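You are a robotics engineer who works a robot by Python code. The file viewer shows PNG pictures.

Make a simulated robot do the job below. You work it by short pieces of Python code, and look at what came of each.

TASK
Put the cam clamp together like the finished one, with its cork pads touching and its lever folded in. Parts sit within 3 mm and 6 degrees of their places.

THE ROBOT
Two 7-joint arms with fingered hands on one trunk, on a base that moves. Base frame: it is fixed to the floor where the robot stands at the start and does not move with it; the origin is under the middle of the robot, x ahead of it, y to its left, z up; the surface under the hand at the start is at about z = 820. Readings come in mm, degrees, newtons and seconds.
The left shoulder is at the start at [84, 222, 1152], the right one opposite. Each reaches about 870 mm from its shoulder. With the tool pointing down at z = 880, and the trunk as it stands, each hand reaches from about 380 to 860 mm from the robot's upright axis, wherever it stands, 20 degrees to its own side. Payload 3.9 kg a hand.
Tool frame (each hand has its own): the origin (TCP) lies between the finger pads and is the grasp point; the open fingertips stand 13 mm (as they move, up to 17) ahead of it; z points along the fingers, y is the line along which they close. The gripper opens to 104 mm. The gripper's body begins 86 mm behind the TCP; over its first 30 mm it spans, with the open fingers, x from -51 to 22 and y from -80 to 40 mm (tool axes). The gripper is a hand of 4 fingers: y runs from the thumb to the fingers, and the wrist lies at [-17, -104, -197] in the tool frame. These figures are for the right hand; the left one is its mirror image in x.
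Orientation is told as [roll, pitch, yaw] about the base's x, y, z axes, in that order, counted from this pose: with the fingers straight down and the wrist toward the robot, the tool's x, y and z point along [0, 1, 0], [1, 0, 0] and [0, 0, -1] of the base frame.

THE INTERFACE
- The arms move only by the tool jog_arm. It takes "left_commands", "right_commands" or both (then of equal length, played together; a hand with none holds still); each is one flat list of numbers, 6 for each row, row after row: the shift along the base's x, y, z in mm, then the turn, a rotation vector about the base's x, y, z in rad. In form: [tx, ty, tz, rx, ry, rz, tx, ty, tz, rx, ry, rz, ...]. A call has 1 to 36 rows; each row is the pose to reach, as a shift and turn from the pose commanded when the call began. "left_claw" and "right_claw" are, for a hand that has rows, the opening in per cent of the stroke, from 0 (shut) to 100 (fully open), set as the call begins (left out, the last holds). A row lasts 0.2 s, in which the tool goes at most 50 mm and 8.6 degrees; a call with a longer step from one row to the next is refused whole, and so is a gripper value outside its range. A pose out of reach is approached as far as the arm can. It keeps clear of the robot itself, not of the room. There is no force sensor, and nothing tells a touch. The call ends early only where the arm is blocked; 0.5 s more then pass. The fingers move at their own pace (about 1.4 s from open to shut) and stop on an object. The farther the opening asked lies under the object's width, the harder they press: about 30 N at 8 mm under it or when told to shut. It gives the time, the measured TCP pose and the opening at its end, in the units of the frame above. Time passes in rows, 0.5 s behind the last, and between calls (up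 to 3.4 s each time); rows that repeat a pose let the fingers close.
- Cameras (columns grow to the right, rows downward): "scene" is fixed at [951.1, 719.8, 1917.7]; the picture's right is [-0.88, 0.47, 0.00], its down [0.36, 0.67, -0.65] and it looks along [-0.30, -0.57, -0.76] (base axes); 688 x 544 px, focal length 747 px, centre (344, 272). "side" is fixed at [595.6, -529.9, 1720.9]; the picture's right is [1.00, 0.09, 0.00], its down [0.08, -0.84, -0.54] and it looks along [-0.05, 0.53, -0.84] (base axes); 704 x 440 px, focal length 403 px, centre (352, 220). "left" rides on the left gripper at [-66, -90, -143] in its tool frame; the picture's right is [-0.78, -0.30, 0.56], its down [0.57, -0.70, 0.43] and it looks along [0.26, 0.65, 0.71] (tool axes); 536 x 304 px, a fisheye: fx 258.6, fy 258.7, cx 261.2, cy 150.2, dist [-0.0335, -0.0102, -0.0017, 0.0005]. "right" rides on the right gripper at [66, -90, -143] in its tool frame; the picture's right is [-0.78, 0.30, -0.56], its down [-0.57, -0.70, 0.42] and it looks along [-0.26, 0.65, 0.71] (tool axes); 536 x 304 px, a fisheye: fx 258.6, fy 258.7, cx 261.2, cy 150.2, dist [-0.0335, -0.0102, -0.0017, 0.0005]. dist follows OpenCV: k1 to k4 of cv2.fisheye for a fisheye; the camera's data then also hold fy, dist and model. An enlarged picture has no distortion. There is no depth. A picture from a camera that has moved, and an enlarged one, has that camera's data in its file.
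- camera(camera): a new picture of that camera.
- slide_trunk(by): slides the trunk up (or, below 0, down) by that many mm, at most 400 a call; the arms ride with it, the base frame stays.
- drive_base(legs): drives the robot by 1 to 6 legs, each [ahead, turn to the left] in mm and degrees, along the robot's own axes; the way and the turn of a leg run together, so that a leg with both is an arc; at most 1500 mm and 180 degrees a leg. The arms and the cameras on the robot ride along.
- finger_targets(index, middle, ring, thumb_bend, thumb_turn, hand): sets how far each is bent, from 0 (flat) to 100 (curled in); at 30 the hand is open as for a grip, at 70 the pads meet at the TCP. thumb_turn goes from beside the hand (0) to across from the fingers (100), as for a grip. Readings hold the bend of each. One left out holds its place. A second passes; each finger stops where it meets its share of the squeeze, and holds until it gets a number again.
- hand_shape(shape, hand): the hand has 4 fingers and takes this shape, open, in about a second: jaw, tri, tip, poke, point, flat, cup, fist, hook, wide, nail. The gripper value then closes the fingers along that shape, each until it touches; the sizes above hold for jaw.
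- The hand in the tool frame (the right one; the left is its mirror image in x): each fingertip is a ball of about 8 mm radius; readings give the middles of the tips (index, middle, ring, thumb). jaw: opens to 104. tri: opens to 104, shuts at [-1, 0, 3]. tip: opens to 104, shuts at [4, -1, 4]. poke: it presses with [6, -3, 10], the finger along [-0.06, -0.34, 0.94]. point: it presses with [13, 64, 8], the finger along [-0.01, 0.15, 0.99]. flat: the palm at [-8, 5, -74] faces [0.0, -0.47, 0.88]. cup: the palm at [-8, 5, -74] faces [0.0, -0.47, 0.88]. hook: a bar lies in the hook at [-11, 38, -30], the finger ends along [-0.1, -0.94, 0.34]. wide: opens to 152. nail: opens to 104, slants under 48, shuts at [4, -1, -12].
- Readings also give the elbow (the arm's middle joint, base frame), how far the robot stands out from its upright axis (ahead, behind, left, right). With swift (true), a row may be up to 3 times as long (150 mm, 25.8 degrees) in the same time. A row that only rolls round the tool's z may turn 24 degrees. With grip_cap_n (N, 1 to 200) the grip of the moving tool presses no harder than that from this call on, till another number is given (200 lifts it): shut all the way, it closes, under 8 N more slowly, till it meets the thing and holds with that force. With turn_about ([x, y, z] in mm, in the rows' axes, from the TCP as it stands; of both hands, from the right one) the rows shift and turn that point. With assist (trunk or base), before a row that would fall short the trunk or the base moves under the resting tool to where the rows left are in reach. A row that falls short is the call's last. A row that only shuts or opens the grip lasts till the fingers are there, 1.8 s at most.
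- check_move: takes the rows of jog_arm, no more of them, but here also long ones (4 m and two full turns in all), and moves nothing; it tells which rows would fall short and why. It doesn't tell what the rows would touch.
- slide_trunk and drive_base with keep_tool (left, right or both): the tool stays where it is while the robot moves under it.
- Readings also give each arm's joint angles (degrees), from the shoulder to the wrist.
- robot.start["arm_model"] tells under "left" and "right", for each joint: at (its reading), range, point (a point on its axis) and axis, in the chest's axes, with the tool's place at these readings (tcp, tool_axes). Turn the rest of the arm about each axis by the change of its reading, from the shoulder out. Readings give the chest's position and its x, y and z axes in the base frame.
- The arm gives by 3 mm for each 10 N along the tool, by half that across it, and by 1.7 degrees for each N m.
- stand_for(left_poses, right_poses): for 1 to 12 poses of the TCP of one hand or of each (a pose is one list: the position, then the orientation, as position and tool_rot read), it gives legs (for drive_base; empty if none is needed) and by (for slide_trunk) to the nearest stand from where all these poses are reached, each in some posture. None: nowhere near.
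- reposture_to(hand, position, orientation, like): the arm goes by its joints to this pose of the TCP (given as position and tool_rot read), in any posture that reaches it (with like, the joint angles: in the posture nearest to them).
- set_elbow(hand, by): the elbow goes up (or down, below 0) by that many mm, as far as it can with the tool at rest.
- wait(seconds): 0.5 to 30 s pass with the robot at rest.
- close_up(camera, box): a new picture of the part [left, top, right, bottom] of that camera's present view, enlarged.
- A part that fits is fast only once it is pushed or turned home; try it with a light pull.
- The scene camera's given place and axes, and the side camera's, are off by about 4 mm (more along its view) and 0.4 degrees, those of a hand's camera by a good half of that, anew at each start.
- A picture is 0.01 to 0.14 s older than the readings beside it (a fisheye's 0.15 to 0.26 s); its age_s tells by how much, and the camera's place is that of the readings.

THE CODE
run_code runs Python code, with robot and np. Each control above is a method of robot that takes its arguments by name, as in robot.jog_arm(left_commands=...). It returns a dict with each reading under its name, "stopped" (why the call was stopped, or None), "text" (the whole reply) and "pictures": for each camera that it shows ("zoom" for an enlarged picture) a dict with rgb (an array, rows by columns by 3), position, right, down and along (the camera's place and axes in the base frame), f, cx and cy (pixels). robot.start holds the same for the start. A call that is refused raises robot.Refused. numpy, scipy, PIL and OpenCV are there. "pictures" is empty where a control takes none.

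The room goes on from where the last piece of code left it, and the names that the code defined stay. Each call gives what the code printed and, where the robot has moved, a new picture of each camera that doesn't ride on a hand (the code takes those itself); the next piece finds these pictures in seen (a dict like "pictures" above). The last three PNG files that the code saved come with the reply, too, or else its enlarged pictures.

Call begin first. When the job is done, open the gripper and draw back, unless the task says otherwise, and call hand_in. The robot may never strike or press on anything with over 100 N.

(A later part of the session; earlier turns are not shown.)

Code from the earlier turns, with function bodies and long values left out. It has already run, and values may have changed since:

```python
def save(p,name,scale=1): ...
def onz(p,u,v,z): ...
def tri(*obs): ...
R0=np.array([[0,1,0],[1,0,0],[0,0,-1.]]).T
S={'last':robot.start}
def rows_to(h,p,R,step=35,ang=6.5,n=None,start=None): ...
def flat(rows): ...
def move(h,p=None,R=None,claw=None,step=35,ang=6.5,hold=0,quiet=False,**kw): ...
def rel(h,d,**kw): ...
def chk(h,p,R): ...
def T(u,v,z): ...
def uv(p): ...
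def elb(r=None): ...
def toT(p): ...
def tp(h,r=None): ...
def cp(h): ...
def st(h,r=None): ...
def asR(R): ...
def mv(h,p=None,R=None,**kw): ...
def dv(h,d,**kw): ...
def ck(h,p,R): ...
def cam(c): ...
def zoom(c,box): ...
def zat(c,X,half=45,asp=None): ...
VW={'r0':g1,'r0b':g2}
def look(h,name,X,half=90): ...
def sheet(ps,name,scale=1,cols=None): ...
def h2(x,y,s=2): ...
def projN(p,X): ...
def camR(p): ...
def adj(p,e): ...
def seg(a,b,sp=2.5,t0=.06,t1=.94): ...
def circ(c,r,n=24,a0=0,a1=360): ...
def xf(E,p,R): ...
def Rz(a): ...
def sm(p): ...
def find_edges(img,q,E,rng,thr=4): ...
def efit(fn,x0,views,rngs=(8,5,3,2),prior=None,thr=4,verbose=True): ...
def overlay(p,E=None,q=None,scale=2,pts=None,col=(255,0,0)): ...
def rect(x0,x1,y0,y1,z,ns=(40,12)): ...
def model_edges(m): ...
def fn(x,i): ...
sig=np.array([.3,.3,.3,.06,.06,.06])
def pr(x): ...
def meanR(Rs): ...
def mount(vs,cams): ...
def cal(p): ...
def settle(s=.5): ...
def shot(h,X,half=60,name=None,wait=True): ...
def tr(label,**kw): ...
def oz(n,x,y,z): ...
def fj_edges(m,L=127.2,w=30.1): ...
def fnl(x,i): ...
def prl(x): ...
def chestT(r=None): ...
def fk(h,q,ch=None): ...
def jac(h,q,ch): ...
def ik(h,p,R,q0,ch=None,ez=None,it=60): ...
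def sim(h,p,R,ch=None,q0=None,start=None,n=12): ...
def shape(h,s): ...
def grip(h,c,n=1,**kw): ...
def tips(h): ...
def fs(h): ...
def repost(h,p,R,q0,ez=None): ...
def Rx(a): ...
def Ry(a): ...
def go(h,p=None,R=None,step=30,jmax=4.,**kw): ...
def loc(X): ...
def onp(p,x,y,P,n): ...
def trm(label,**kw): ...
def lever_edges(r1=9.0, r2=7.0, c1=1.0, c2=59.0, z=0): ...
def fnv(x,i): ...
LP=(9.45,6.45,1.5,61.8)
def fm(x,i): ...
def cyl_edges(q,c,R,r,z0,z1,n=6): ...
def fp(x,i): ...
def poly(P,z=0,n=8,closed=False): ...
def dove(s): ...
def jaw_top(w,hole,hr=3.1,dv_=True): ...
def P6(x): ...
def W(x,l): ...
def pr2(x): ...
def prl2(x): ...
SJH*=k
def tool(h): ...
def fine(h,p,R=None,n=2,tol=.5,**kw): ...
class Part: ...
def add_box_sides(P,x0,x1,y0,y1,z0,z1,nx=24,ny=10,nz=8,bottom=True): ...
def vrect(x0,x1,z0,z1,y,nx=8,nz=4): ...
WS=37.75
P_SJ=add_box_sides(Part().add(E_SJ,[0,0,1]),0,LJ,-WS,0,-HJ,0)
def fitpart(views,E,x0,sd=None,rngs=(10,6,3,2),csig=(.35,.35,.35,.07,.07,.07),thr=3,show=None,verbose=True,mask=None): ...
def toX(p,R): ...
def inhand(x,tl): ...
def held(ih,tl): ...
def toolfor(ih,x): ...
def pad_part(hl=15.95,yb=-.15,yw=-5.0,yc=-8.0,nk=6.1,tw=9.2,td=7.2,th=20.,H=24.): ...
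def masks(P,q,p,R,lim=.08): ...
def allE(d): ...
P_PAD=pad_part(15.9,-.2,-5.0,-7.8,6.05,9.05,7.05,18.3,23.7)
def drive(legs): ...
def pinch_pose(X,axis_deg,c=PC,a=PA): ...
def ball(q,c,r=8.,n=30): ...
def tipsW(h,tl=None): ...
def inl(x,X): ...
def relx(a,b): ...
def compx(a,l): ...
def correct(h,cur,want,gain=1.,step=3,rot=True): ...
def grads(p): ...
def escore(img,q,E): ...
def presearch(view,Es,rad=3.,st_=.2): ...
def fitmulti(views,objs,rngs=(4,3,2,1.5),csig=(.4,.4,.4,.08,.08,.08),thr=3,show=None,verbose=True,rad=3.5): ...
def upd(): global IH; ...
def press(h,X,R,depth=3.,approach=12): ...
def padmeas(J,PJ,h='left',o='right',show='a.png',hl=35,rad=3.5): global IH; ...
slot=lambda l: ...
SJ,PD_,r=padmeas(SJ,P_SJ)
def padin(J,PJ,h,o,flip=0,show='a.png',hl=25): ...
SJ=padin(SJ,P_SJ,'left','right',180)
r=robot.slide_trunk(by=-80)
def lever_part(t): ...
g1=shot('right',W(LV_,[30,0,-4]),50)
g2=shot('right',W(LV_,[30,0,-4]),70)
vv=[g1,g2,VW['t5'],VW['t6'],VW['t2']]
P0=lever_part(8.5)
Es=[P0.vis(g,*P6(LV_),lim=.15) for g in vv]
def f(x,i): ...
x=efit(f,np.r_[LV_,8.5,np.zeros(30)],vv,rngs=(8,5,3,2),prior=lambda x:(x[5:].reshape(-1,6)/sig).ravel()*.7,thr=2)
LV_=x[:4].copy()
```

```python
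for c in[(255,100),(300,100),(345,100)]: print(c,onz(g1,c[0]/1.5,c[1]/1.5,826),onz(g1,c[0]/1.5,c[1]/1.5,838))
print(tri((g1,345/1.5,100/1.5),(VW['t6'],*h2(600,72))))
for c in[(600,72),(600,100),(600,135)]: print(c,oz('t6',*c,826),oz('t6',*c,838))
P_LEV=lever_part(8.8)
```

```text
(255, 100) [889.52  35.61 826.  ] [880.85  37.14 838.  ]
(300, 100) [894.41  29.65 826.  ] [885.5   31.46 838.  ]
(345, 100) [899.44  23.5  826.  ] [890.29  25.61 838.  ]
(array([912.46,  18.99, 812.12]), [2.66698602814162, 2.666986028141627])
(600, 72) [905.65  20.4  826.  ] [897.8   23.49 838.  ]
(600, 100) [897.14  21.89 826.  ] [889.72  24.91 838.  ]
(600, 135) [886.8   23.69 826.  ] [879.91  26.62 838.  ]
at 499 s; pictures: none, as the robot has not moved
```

```python
grip('right',21); fs('right')
t=tips('right'); ymid=((t[0,1]+t[1,1])/2+t[3,1])/2; print(ymid)
Rt=Rz(LV_[3]+90)@R0
pt=W(LV_,[42,0,0])-Rt@[0,ymid+.7,0]; pt[2]=838.8
fine('right',pt+[0,0,18],Rt,step=6)
g=shot('right',W(LV_,[25,0,-4]),70); x,=fitmulti([g],[(P_LEV,LV_,[3,3,.2,2])],thr=2); print(x,inl(x,tipsW('right',g['tool']))[[0,1,3]])
LV_=x; pt=W(LV_,[42,0,0])-Rt@[0,ymid+.7,0]; pt[2]=838.8
fine('right',pt+[0,0,7],Rt,step=4); fine('right',pt,Rt,step=3,n=1)
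g=shot('right',W(LV_,[25,0,-4]),70); x,=fitmulti([g],[(P_LEV,LV_,[3,3,.2,2])],thr=2,show='a.png'); print(x,inl(x,tipsW('right',g['tool']))[[0,1,3]]); st('right')
save(zat('scene',W(LV_,[40,0,0]),30),'b.png',1.3)
```

```text
right tri w 22.0 bend [62.0, 61.0, 95.0, 62.0, 100.0] tips [[7.9, 19.3, 3.0], [-10.9, 18.5, 4.9], [-29.1, -6.7, -53.4], [0.1, -19.1, 2.0]]
-0.10000000000000142
right at [859.82 -18.7  856.43] [-0.19  0.04  1.63] want [860.6  -19.32 856.8 ]
 inliers [['81/111']]
[860.21  22.12 834.36 -88.42] [[ 32.81  17.75  18.92]
 [ 51.62  16.99  17.08]
 [ 40.68 -20.63  19.97]]
right at [859.82 -18.8  845.99] [-0.14  0.12  1.74] want [860.77 -19.88 845.8 ]
right at [860.45 -20.04 838.42] [-0.19 -0.03  1.68] want [860.77 -19.88 838.8 ]
 inliers [['81/111']]
[860.3   22.36 834.2  -88.4 ] [[ 34.4   18.19   1.21]
 [ 53.21  17.41  -0.63]
 [ 42.25 -20.2    2.21]]
right pos [861.1  -19.51 838.3 ] rot [-0.2  0.   1.6] w 22.5 | cmd [858.77 -20.43 839.73] [0.   0.   1.55] | J [ 64  53 -62  54  75 -47  14] elb [ 406.  -19. 1071.] | stop None t 507.7
at 508 s; pictures: scene, side, a.png, b.png
```

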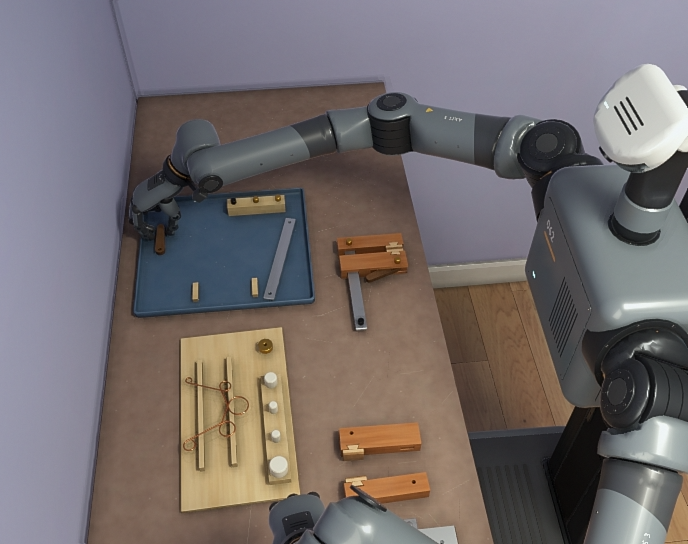

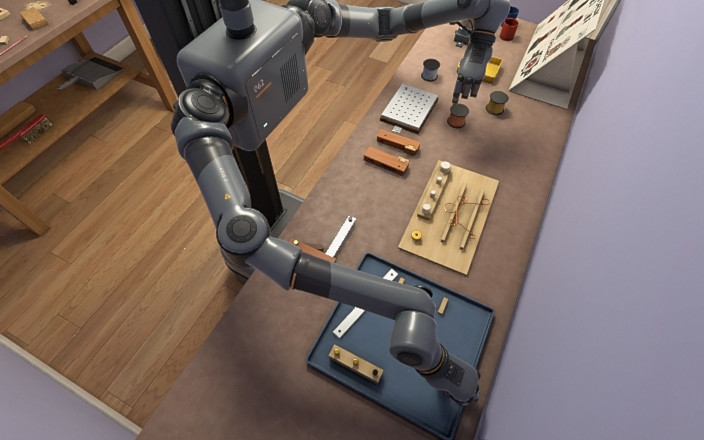

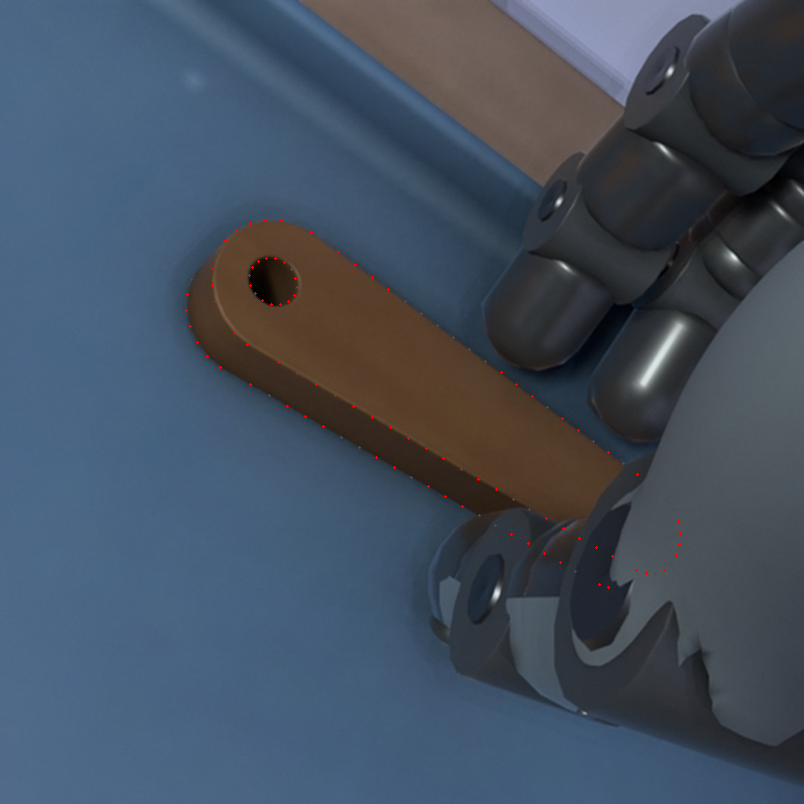

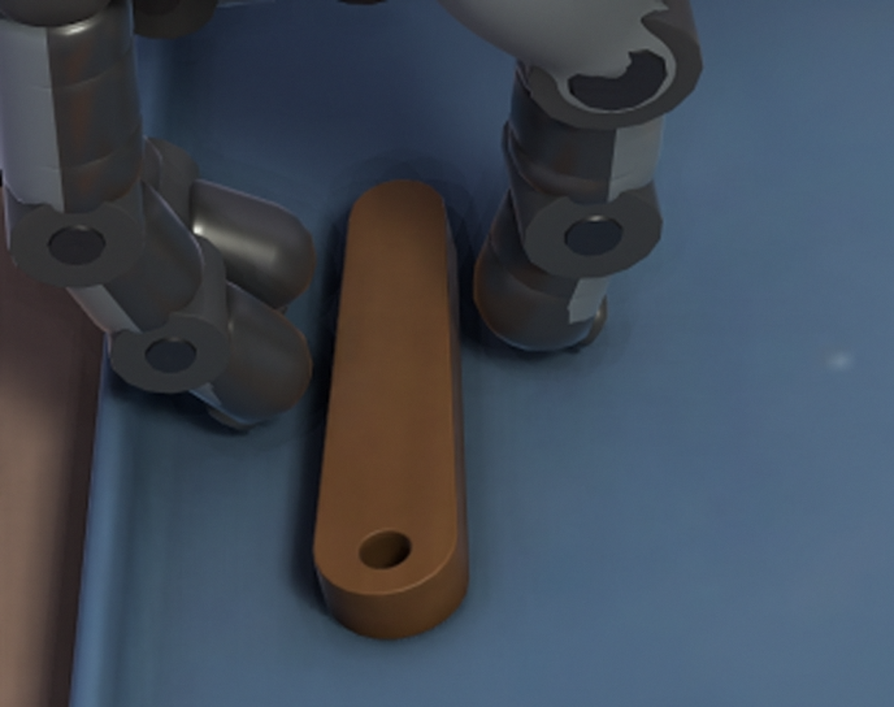

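```python
dv('right',[0.5,0,-.8],quiet=True)
grip('right',0,n=1,grip_cap_n=6); settle(.7); fs('right'); st('right')
g=shot('right',W(LV_,[25,0,-4]),60); x,=fitmulti([g],[(P_LEV,np.r_[LV_,0,0],[3,3,.7,4,6,4])],rngs=(8,5,3,2),thr=2); print(x); o=S['ov']
dv('right',[0,0,24],step=4)
g=shot('right',W(LV_,[25,0,20]),60); x,=fitmulti([g],[(P_LEV,x+[0,0,24,0,0,0],[3,3,.7,4,6,4])],rngs=(8,5,3,2),thr=2); print(x); sheet(o+S['ov'],'a.png'); fs('right')
IH=inhand(x,g['tool']); print(inl(x,tipsW('right',g['tool']))[[0,1,3]])
save(zat('scene',W(x,[40,0,0]),30),'b.png',1.3)
```

```text
right tri w 9.1 bend [66.0, 68.0, 100.0, 65.0, 100.0] tips [[8.4, 12.6, 4.2], [-11.0, 10.7, 3.7], [-29.9, -5.2, -63.9], [0.3, -15.2, 3.0]]
right pos [861.25 -19.34 838.1 ] rot [-0.1  0.1  1.6] w 9.1 | cmd [859.27 -20.43 838.93] [0.   0.   1.55] | J [ 64  52 -62  53  75 -47  13] elb [ 409.  -19. 1071.] | stop None t 510.3
 inliers [['74/111']]
[860.07  22.1  834.34 -89.64   1.66   0.83]
right pos [860.11 -20.78 860.8 ] rot [-0.1  0.1  1.6] w 0.0 | cmd [859.27 -20.43 862.93] [0.   0.   1.55] | J [ 65  54 -61  56  75 -49  14] elb [ 406.  -20. 1081.] | stop None t 512.5
 inliers [['15/111']]
[861.51  25.96 858.38 -89.54   6.95   0.53]
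right tri w 0.0 bend [70.0, 71.0, 100.0, 70.0, 100.0] tips [[6.5, 4.3, 3.7], [-10.7, 2.0, 3.6], [-30.7, -6.5, -62.4], [-0.2, -5.4, 2.3]]
[[39.46  2.63 -0.84]
 [56.7   0.73 -0.3 ]
 [46.34 -6.68  1.81]]
at 513 s; pictures: scene, side, a.png, b.png
```

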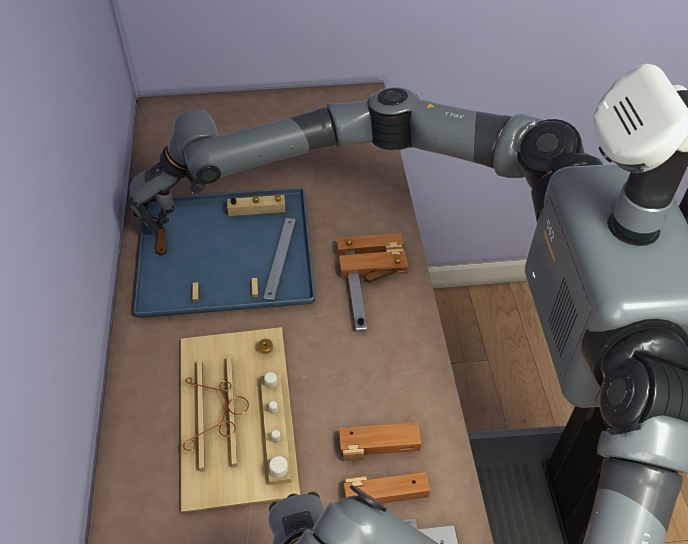

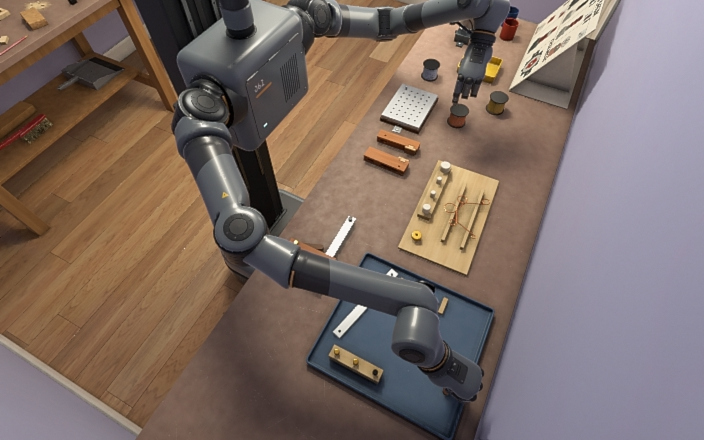

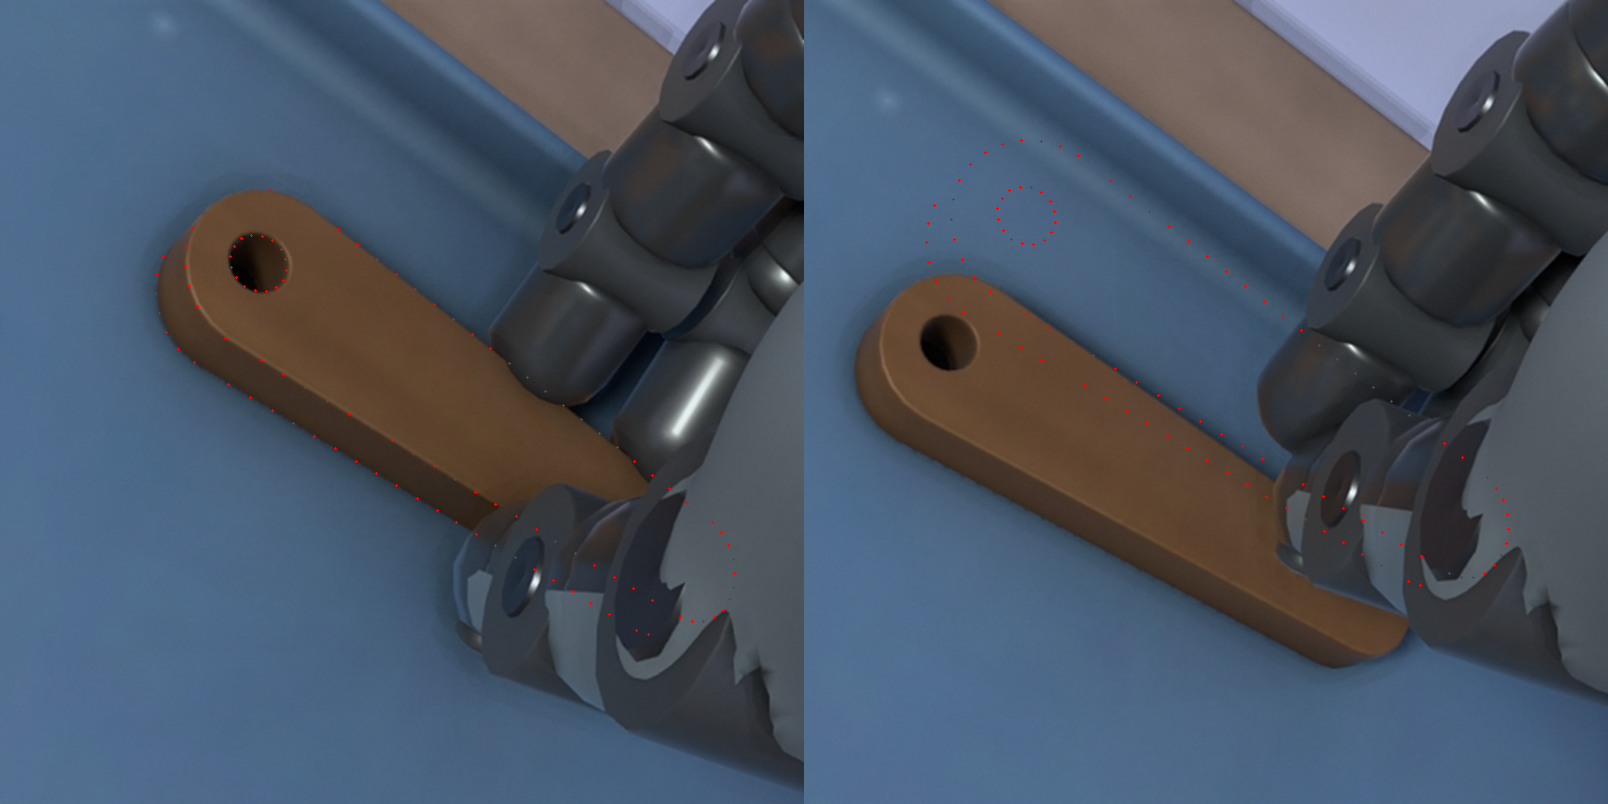

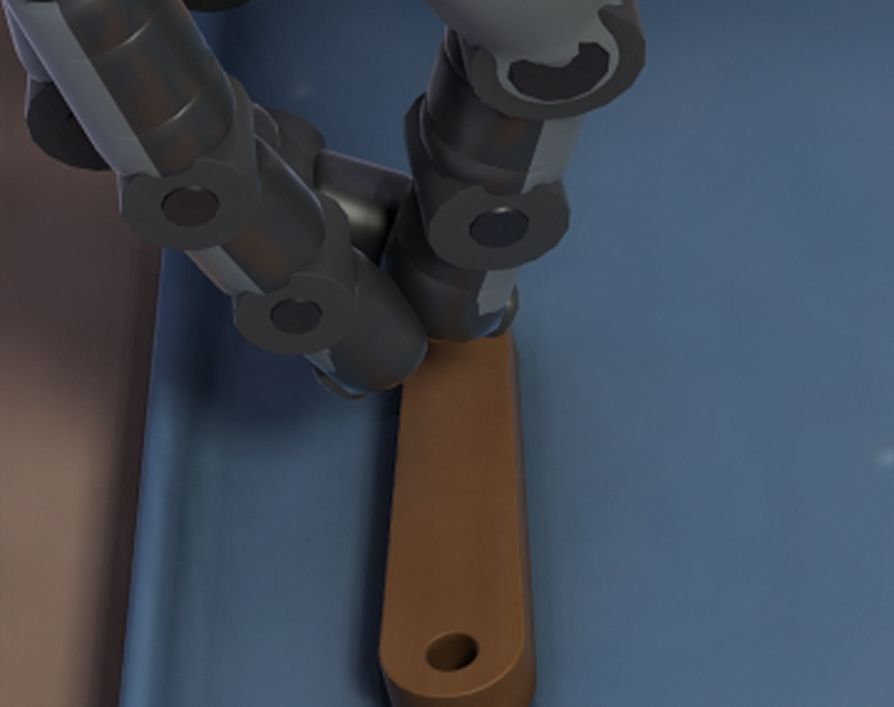

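```python
dv('right',[0,0,12],step=6); grip('right',22)
g=shot('right',W(LV_,[25,0,-4]),60); x,=fitmulti([g],[(P_LEV,LV_,[5,5,.2,5])],rngs=(10,6,4,3,2),thr=2,rad=6,show='a.png'); print(x); LV_=x
t=tips('right'); ymid=((t[0,1]+t[1,1])/2+t[3,1])/2
Rt=Rz(LV_[3]+90)@R0
pt=W(LV_,[28,0,0])-Rt@[0,ymid,0]; pt[2]=840
fine('right',pt+[0,0,12],Rt,step=6); print(inl(LV_,tipsW('right'))[[0,1,3]]); fine('right',pt,Rt,step=3,n=1)
dv('right',[-62,0,0],step=5)
dv('right',[4,0,0],step=4); dv('right',[0,0,35],step=8)
x0=LV_+[-58,0,0,0]
g=shot('right',W(x0,[25,0,-4]),60); x,=fitmulti([g],[(P_LEV,x0,[5,5,.2,5])],rngs=(10,6,4,3,2),thr=2,rad=6,show='b.png'); print(x); LV_=x
```

```text
right pos [860.94 -19.36 875.3 ] rot [-0.1  0.2  1.7] w 0.0 | cmd [859.27 -20.43 874.93] [0.   0.   1.55] | J [ 66  55 -61  57  75 -51  14] elb [ 406.  -25. 1085.] | stop None t 513.9
 inliers [['84/111']]
[857.66  23.6  834.3  -87.7 ]
right at [859.24  -3.26 852.94] [0.35 0.08 2.13] want [859.38  -4.35 852.  ]
[[ 17.83  19.12  14.97]
 [ 38.43  19.06  14.35]
 [ 27.43 -19.3   16.07]]
right at [858.46  -4.09 840.18] [0.35 0.06 2.17] want [859.38  -4.35 840.  ]
right pos [797.25  -3.22 840.  ] rot [0.3 0.  2.2] w 21.6 | cmd [795.01  -5.03 840.88] [0.  0.  2.3] | J [ 56  68 -63  82  68 -46  30] elb [ 350.  -77. 1083.] | stop None t 523.4
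right pos [801.44  -4.74 840.  ] rot [0.4 0.1 2.2] w 21.6 | cmd [799.01  -5.03 840.88] [0.  0.  2.3] | J [ 56  67 -63  80  68 -46  29] elb [ 349.  -74. 1085.] | stop None t 524.2
right pos [800.69  -3.43 874.2 ] rot [0.3 0.1 2.2] w 21.6 | cmd [799.01  -5.03 875.88] [0.  0.  2.3] | J [ 58  69 -61  82  70 -49  28] elb [ 346.  -78. 1096.] | stop None t 525.5
 inliers [['73/112']]
[798.71  22.05 834.2  -85.73]
at 526 s; pictures: scene, side, a.png, b.png
```

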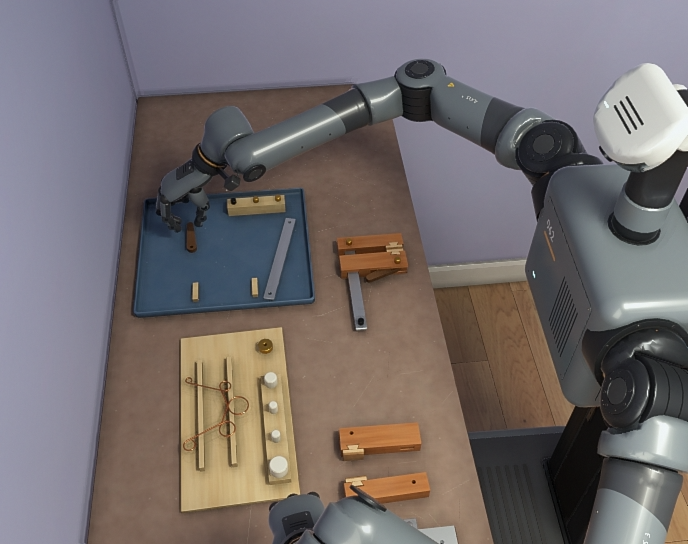

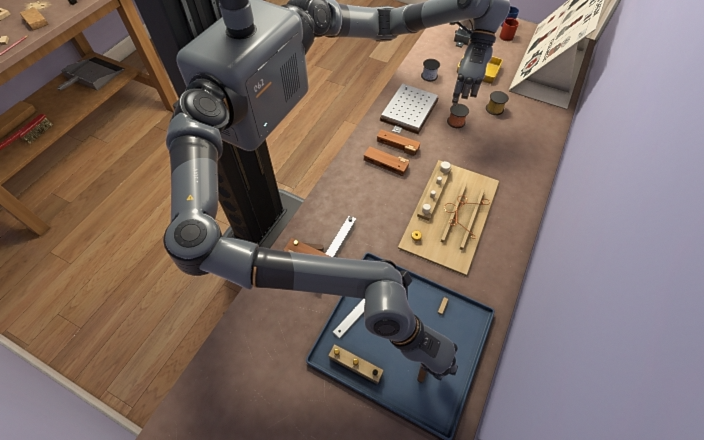

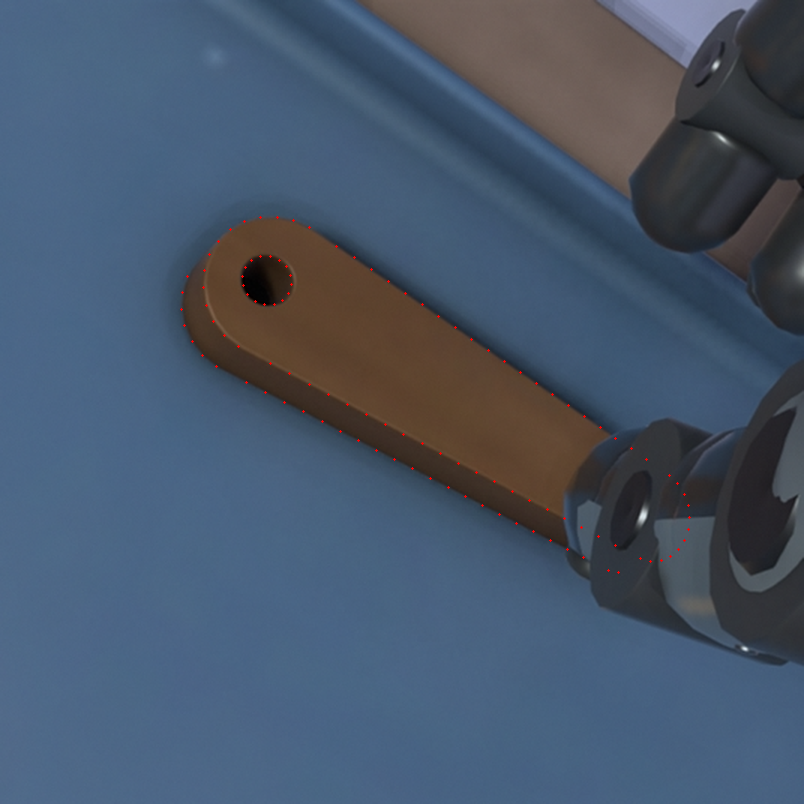

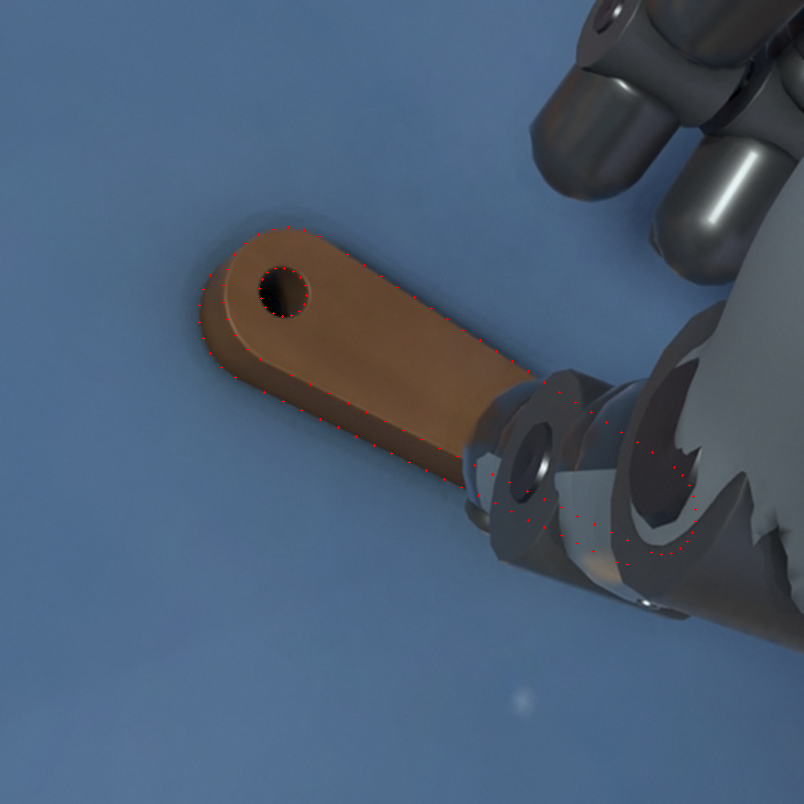

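```python
shape('right','nail'); grip('right',26); fs('right')
t=tips('right'); c=(t[0]+t[3])/2; print(c)
Rt=Rz(LV_[3]+90-12)@R0
def nail_pose(X,Rt,floor):
    p=np.array(X)-Rt@c; p[2]=floor-4.5; return p
pt=nail_pose(W(LV_,[30,0,0]),Rt,825.5)
fine('right',pt+[0,0,22],Rt,step=8)
g=shot('right',W(LV_,[25,0,-4]),70); x,=fitmulti([g],[(P_LEV,LV_,[3,3,.2,2])],thr=2); print(x,inl(x,tipsW('right',g['tool']))[[0,3]]); LV_=x
pt=nail_pose(W(LV_,[30,0,0]),Rt,825.5)
fine('right',pt+[0,0,5],Rt,step=4); print(inl(x,tipsW('right'))[[0,3]])
for i in range(3):
    dv('right',[0,0,-2],quiet=True); print(cp('right')[0],tool('right')[0],tips('right')[[0,3]].ravel())
g=shot('right',W(LV_,[25,0,-4]),70); x,=fitmulti([g],[(P_LEV,LV_,[3,3,.2,2])],thr=2,show='a.png'); print(x,inl(x,tipsW('right',g['tool']))[[0,3]])
save(zat('scene',W(x,[30,0,0]),30),'b.png',1.3)
```

```text
right nail w 27.6 bend [72.0, 94.0, 96.0, 50.0, 100.0] tips [[8.4, 17.6, -13.0], [-10.8, -3.7, -47.5], [-29.8, -7.3, -55.1], [1.6, -22.3, -14.1]]
[  5.    -2.35 -13.55]
right at [803.45 -14.47 842.23] [ 0.07  0.25 -7.62] want [802.6  -13.14 843.  ]
 inliers [['77/112']]
[798.98  22.15 834.01 -85.74] [[ 32.73  23.05  20.34]
 [ 31.35 -18.96  21.37]]
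right at [803.11 -13.63 825.56] [ 0.07  0.21 -7.58] want [802.87 -13.04 826.  ]
[[ 31.97  22.67   3.48]
 [ 30.62 -19.34   4.53]]
[801.45 -14.18 824.9 ] [804.05 -12.88 823.86] [  8.3  19.9 -12.    1.  -21.5 -12.9]
[801.45 -14.18 822.9 ] [803.01 -13.25 821.38] [  8.3  19.9 -12.    1.  -21.5 -12.9]
[801.45 -14.18 820.9 ] [802.49 -13.32 819.21] [  8.3  19.9 -12.    1.  -21.5 -12.9]
 inliers [['72/112']]
[798.67  21.53 833.9  -85.59] [[ 31.27  22.39  -2.75]
 [ 29.8  -19.62  -1.72]]
at 536 s; pictures: scene, side, a.png, b.png
```

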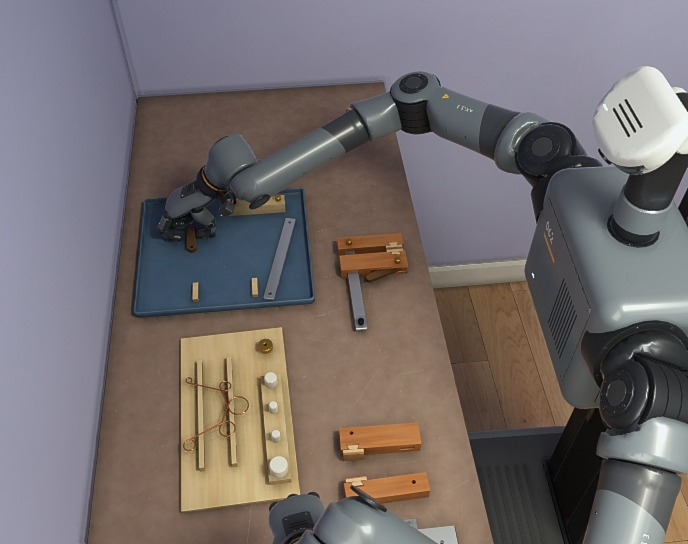

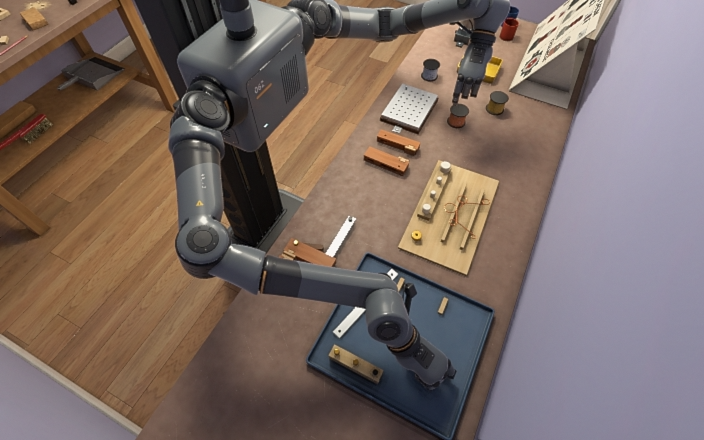

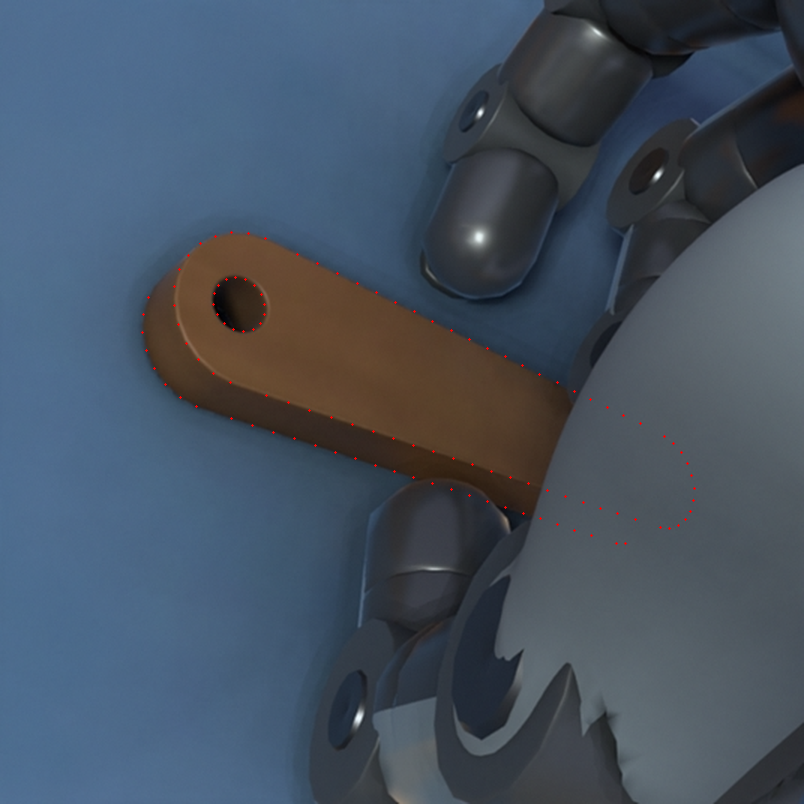

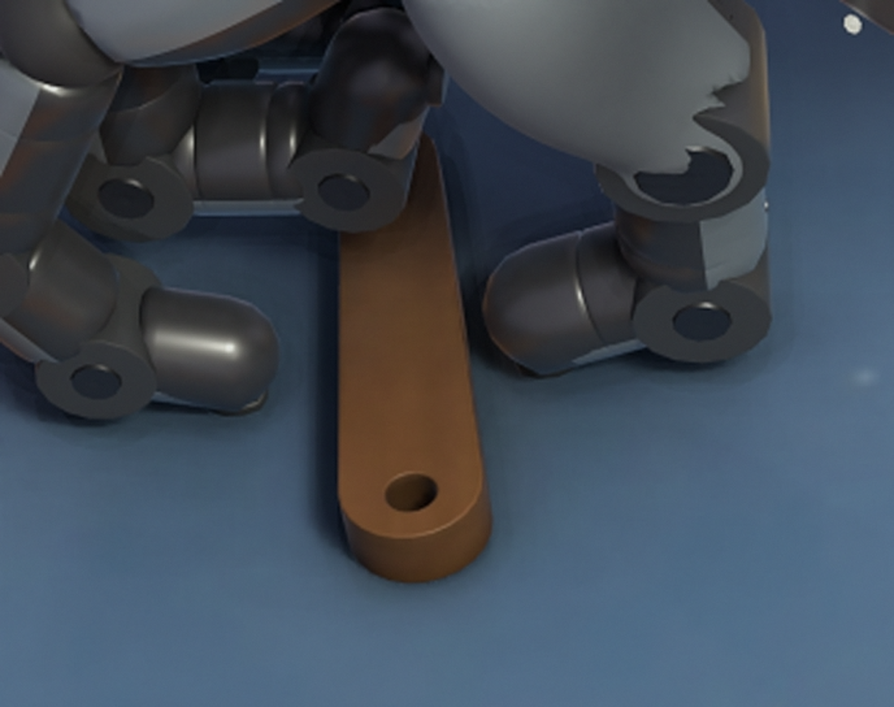

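```python
dv('right',[-1,0,0],quiet=True); print(cp('right')[0],tool('right')[0])
for i in range(2):
    dv('right',[0,0,-1],quiet=True); print(cp('right')[0],tool('right')[0],tips('right')[[0,3]].ravel())
grip('right',0,n=1,grip_cap_n=5); fs('right')
g=shot('right',W(LV_,[25,0,-4]),60); x,=fitmulti([g],[(P_LEV,np.r_[LV_,0,0],[3,3,.7,6,8,4])],rngs=(10,8,5,3,2),thr=2); print(x,inl(x,tipsW('right',g['tool']))[[0,3]]); o=S['ov']
dv('right',[0,0,24],step=8)
g=shot('right',W(LV_,[25,0,20]),60); x,=fitmulti([g],[(P_LEV,x+[0,0,23,0,0,0],[3,3,1.5,6,8,6])],rngs=(10,8,5,3,2),thr=2); print(x); sheet(o+S['ov'],'a.png'); fs('right')
IH=inhand(x,g['tool']); print(inl(x,tipsW('right',g['tool']))[[0,3]])
save(zat('scene',W(x,[30,0,0]),30),'b.png',1.3)
```

```text
[800.45 -14.18 820.9 ] [802.41 -12.17 819.72]
[800.45 -14.18 819.9 ] [802.6  -12.28 819.55] [  8.3  19.9 -12.    1.  -21.5 -12.9]
[800.45 -14.18 818.9 ] [802.54 -12.24 819.49] [  8.3  19.9 -12.    1.  -21.5 -12.9]
right nail w 17.7 bend [74.0, 93.0, 95.0, 50.0, 100.0] tips [[7.7, 13.3, -12.0], [-10.8, -2.7, -46.2], [-29.4, -7.2, -53.8], [0.4, -17.0, -12.8]]
 inliers [['66/112']]
[798.41  22.   833.8  -84.41  -0.91   0.64] [[ 29.77  15.02  -1.59]
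 [ 30.36 -16.16  -0.39]]
right pos [801.68 -13.51 841.2 ] rot [ 0.   0.2 -7.6] w 10.9 | cmd [800.45 -14.18 842.9 ] [ 0.    0.   -7.73] | J [ 57  68 -64  82  61 -49  43] elb [ 350.  -76. 1081.] | stop None t 539.6
 inliers [['62/113']]
[795.64  20.47 854.82 -81.89  -2.54  -0.09]
right nail w 10.8 bend [74.0, 100.0, 100.0, 50.0, 100.0] tips [[7.1, 11.0, -11.0], [-11.5, -2.0, -55.6], [-30.3, -5.0, -63.7], [-0.3, -17.4, -13.1]]
[[ 30.93  13.35  -2.53]
 [ 30.39 -16.05  -1.62]]
at 540 s; pictures: scene, side, a.png, b.png
```

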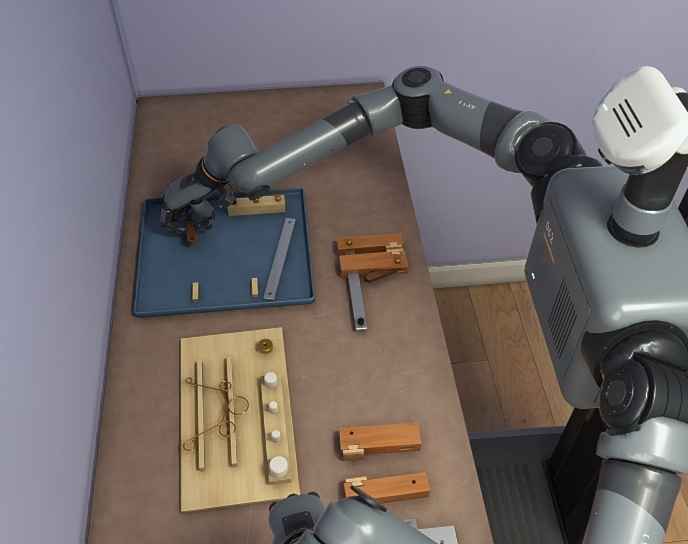

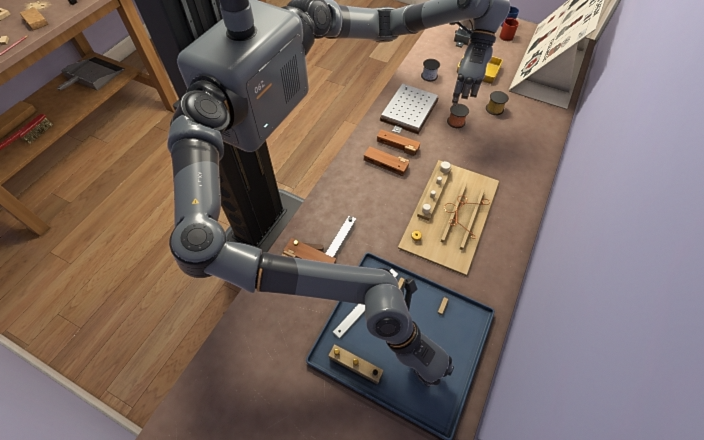

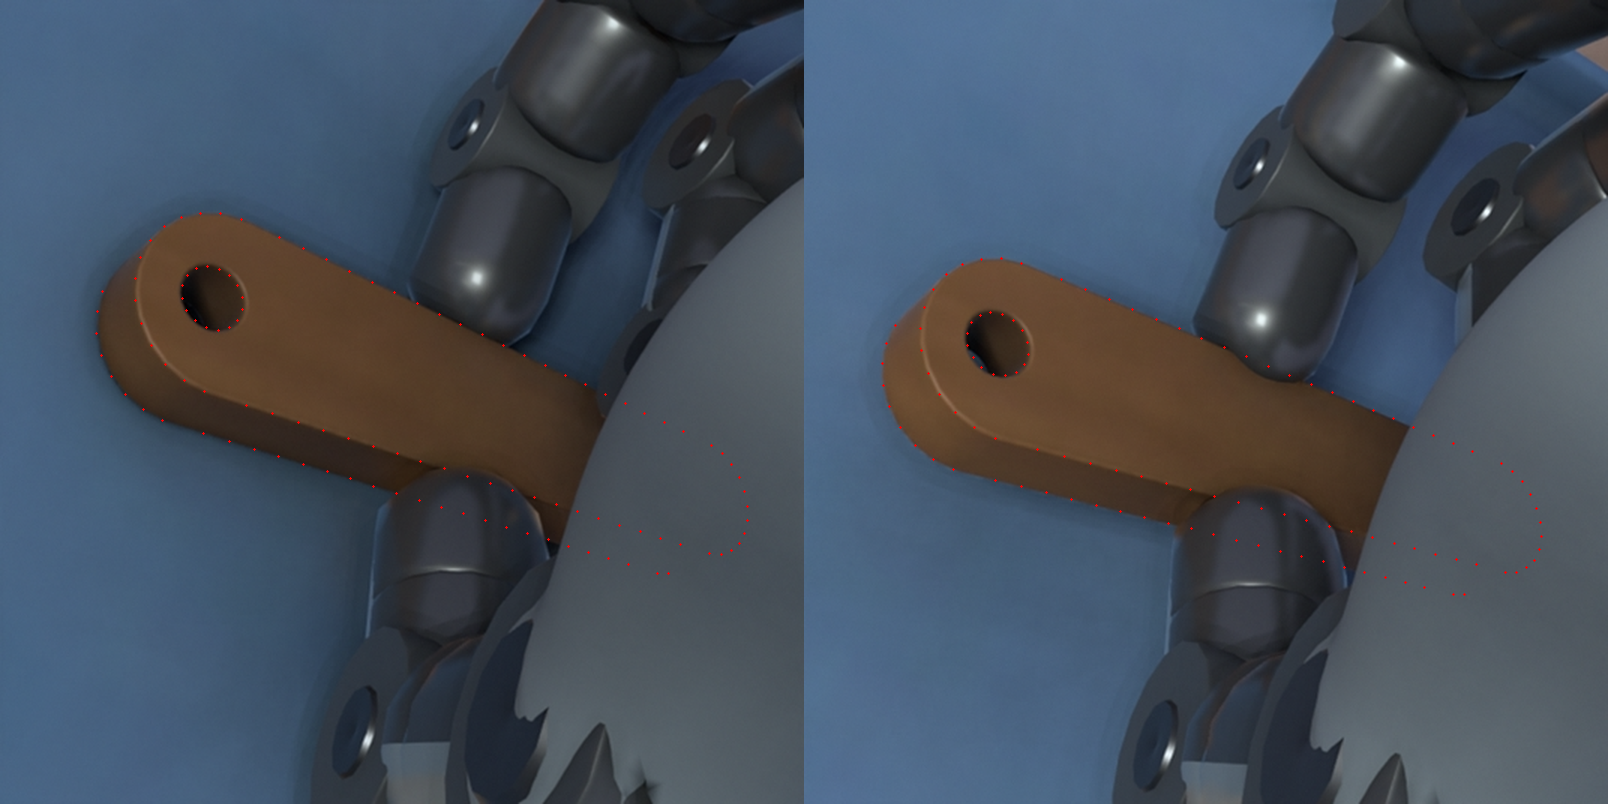

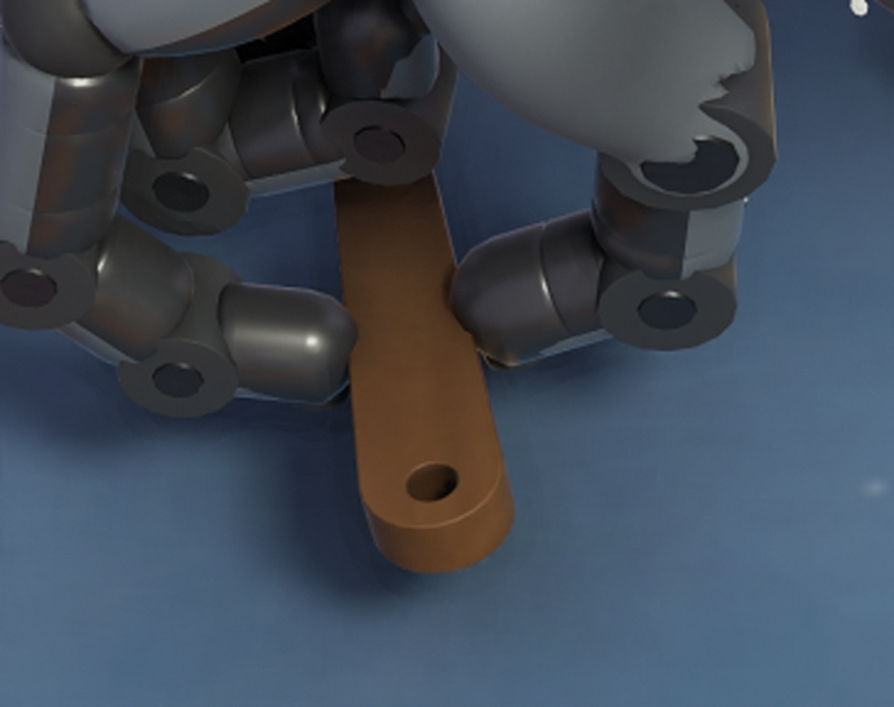

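```python
dv('right',[0,0,50],step=10)
go('right',[580,160,895],None,step=20)
fs('right')
lev=lambda l:compx(SJ,[SJH[0]+l[0],SJH[1]+l[1],-7.6+l[2],-90+l[3],0,0])
pt,Rt=toolfor(IH,lev([0,-32,30,0])); go('right',pt,Rt,step=20)
go('left',[585,600,960],[0,0,-92],step=20)
pt,Rt=toolfor(IH,lev([0,-28,3,0])); fine('right',pt,Rt,step=8)
def slot_edges():
    return np.r_[seg([58,-WS,-6],[125,-WS,-6],16),seg([58,-WS,-18],[125,-WS,-18],16)]
def levmeas(show='a.png',rad=3.5,keep=None,hr=75,hl=42,rngs=(4,3,2,1.5)):
    global IH,SJ
    settle(); x0=held(IH,tool('right'))
    c=(W(x0,[12,0,-4])+W(SJ,SJH))/2; g1=shot('right',c,hr,wait=False); g2=shot('left',c,hl,wait=False); S['g']=(g1,g2)
    Pl=Part(); r0=relx(SJ,x0); p,R=P6(r0)
    for E,n in P_LEV.L:
        k=((E[:,:3]@R.T+p)[:,1]<-WS-1)
        if k.any(): Pl.L.append((E[k],n))
    SJ,x=fitmulti([g1,g2],[(P_SJ,SJ,[2,2,.5,1.5]),(Pl,x0,[2,2,2,3,3,3])],show=show,rad=rad,thr=2,rngs=rngs)
    r=relx(SJ,x)-[SJH[0],SJH[1],-7.6,-90,0,0]; print('jaw',SJ,'lever rel',r,'vs in-hand',x-x0); IH=inhand(x,g1['tool'])
    return x,r
x,r=levmeas(rngs=(8,5,3,2,1.5)); fs('right')
```

```text
right pos [801.53 -15.51 892.4 ] rot [ 0.1  0.2 -7.6] w 10.8 | cmd [800.45 -14.18 892.9 ] [ 0.    0.   -7.73] | J [ 60  70 -62  84  65 -54  40] elb [ 348.  -77. 1100.] | stop None t 541.6
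right pos [580.42 161.52 893.6 ] rot [ 0.   0.2 -7.6] w 10.8 | cmd [580. 160. 895.] [ 0.    0.   -7.73] | J [ 50  89 -61 143  44 -70  85] elb [ 266. -120. 1130.] | stop None t 546.5
right nail w 10.8 bend [74.0, 100.0, 100.0, 50.0, 100.0] tips [[7.1, 11.0, -11.0], [-11.5, -2.0, -55.6], [-30.3, -5.0, -63.7], [-0.3, -17.4, -13.1]]
right pos [534.32 397.26 850.9 ] rot [  0.9  -2.2 -16.6] w 10.8 | cmd [532.73 394.28 851.86] [  0.87  -2.16 -16.78] | J [  61   33  -79  129   28 -110  114] elb [ 427.   60. 1006.] | stop None t 549.9
left pos [585.98 600.46 958.  ] rot [  0.1   0.3 -92.4] w 36.3 | cmd [585. 600. 960.] [  0.   0. -92.] | J [ 29  59  -4 114 104 -98 -43] elb [ 315.  827. 1000.] | stop None t 551.3
right at [532.36 398.21 824.46] [  0.97  -2.31 -16.61] want [532.81 398.28 824.86]
 inliers [['55/75', '62/89'], ['96/111', '61/94']]
jaw [425.68 489.96 844.1   -1.19] lever rel [ -1.13 -27.03   1.88  -0.23   0.35  -0.04] vs in-hand [-0.15 -0.03 -0.25 -0.51  0.17 -0.09]
right nail w 10.8 bend [74.0, 100.0, 100.0, 50.0, 100.0] tips [[7.7, 9.6, -11.9], [-11.5, -2.0, -55.6], [-30.3, -5.0, -63.7], [-0.3, -17.4, -13.1]]
at 553 s; pictures: scene, side, a.png
```

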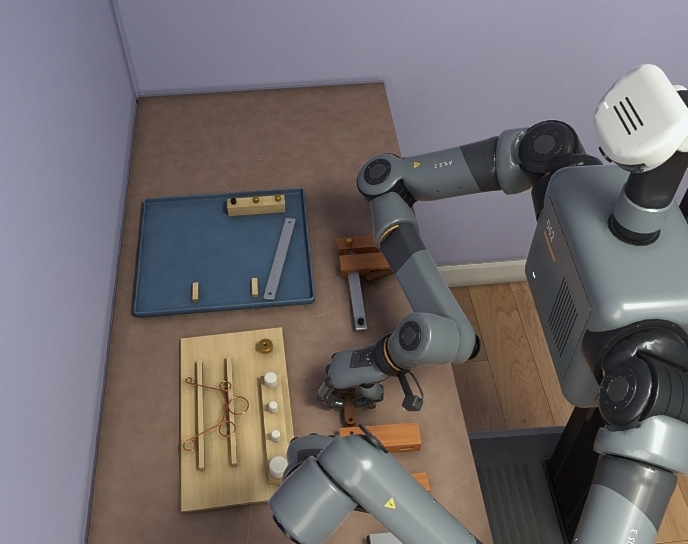

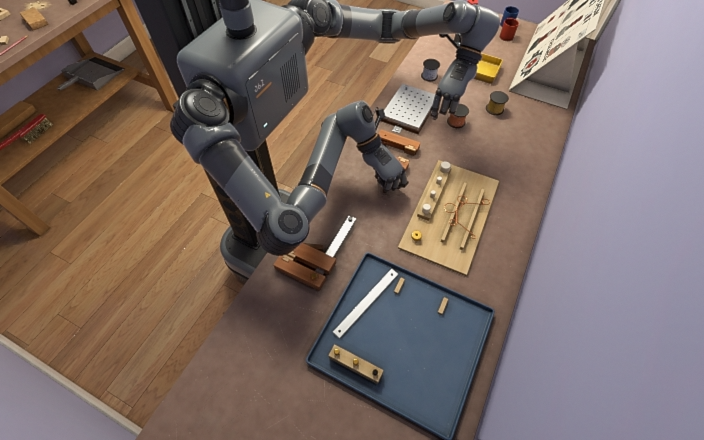

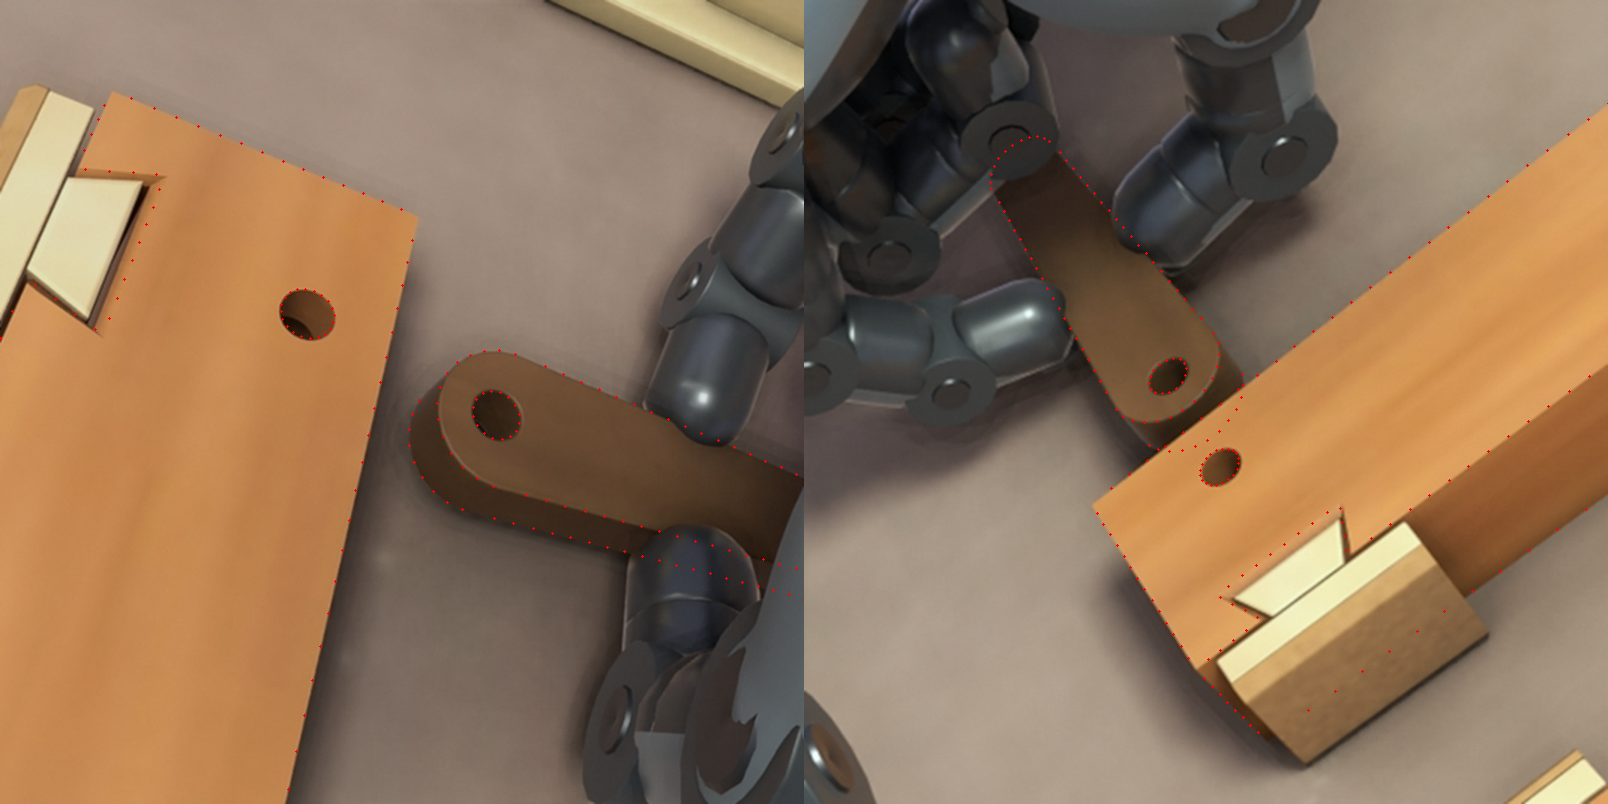

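```python
def levto(l,gain=1.,**kw):
    global x,r
    correct('right',x,lev(l),rot=False,gain=gain,step=2); x,r=levmeas(**kw)
levto([0,-21,0,0])
for i in range(3):
    if abs(r[2])<.35: break
    levto([0,-20,0,0],gain=.8)
assert abs(r[2])<.6
levto([0,-14,0,0])
```

```text
inliers [['61/76', '47/93'], ['99/111', '42/94']]
jaw [425.64 490.11 845.07  -1.18] lever rel [  0.46 -21.02   0.03  -0.37  -0.85  -0.01] vs in-hand [-0.69  0.56  0.68 -0.12 -1.2   0.06]
 inliers [['62/79', '40/84'], ['101/114', '30/78']]
jaw [424.78 490.26 845.52  -1.17] lever rel [  0.33 -15.19   0.26  -0.21  -1.62   0.43] vs in-hand [ 0.11  0.1   1.01  0.09 -0.78  0.39]
at 557 s; pictures: scene, side, a.png
```

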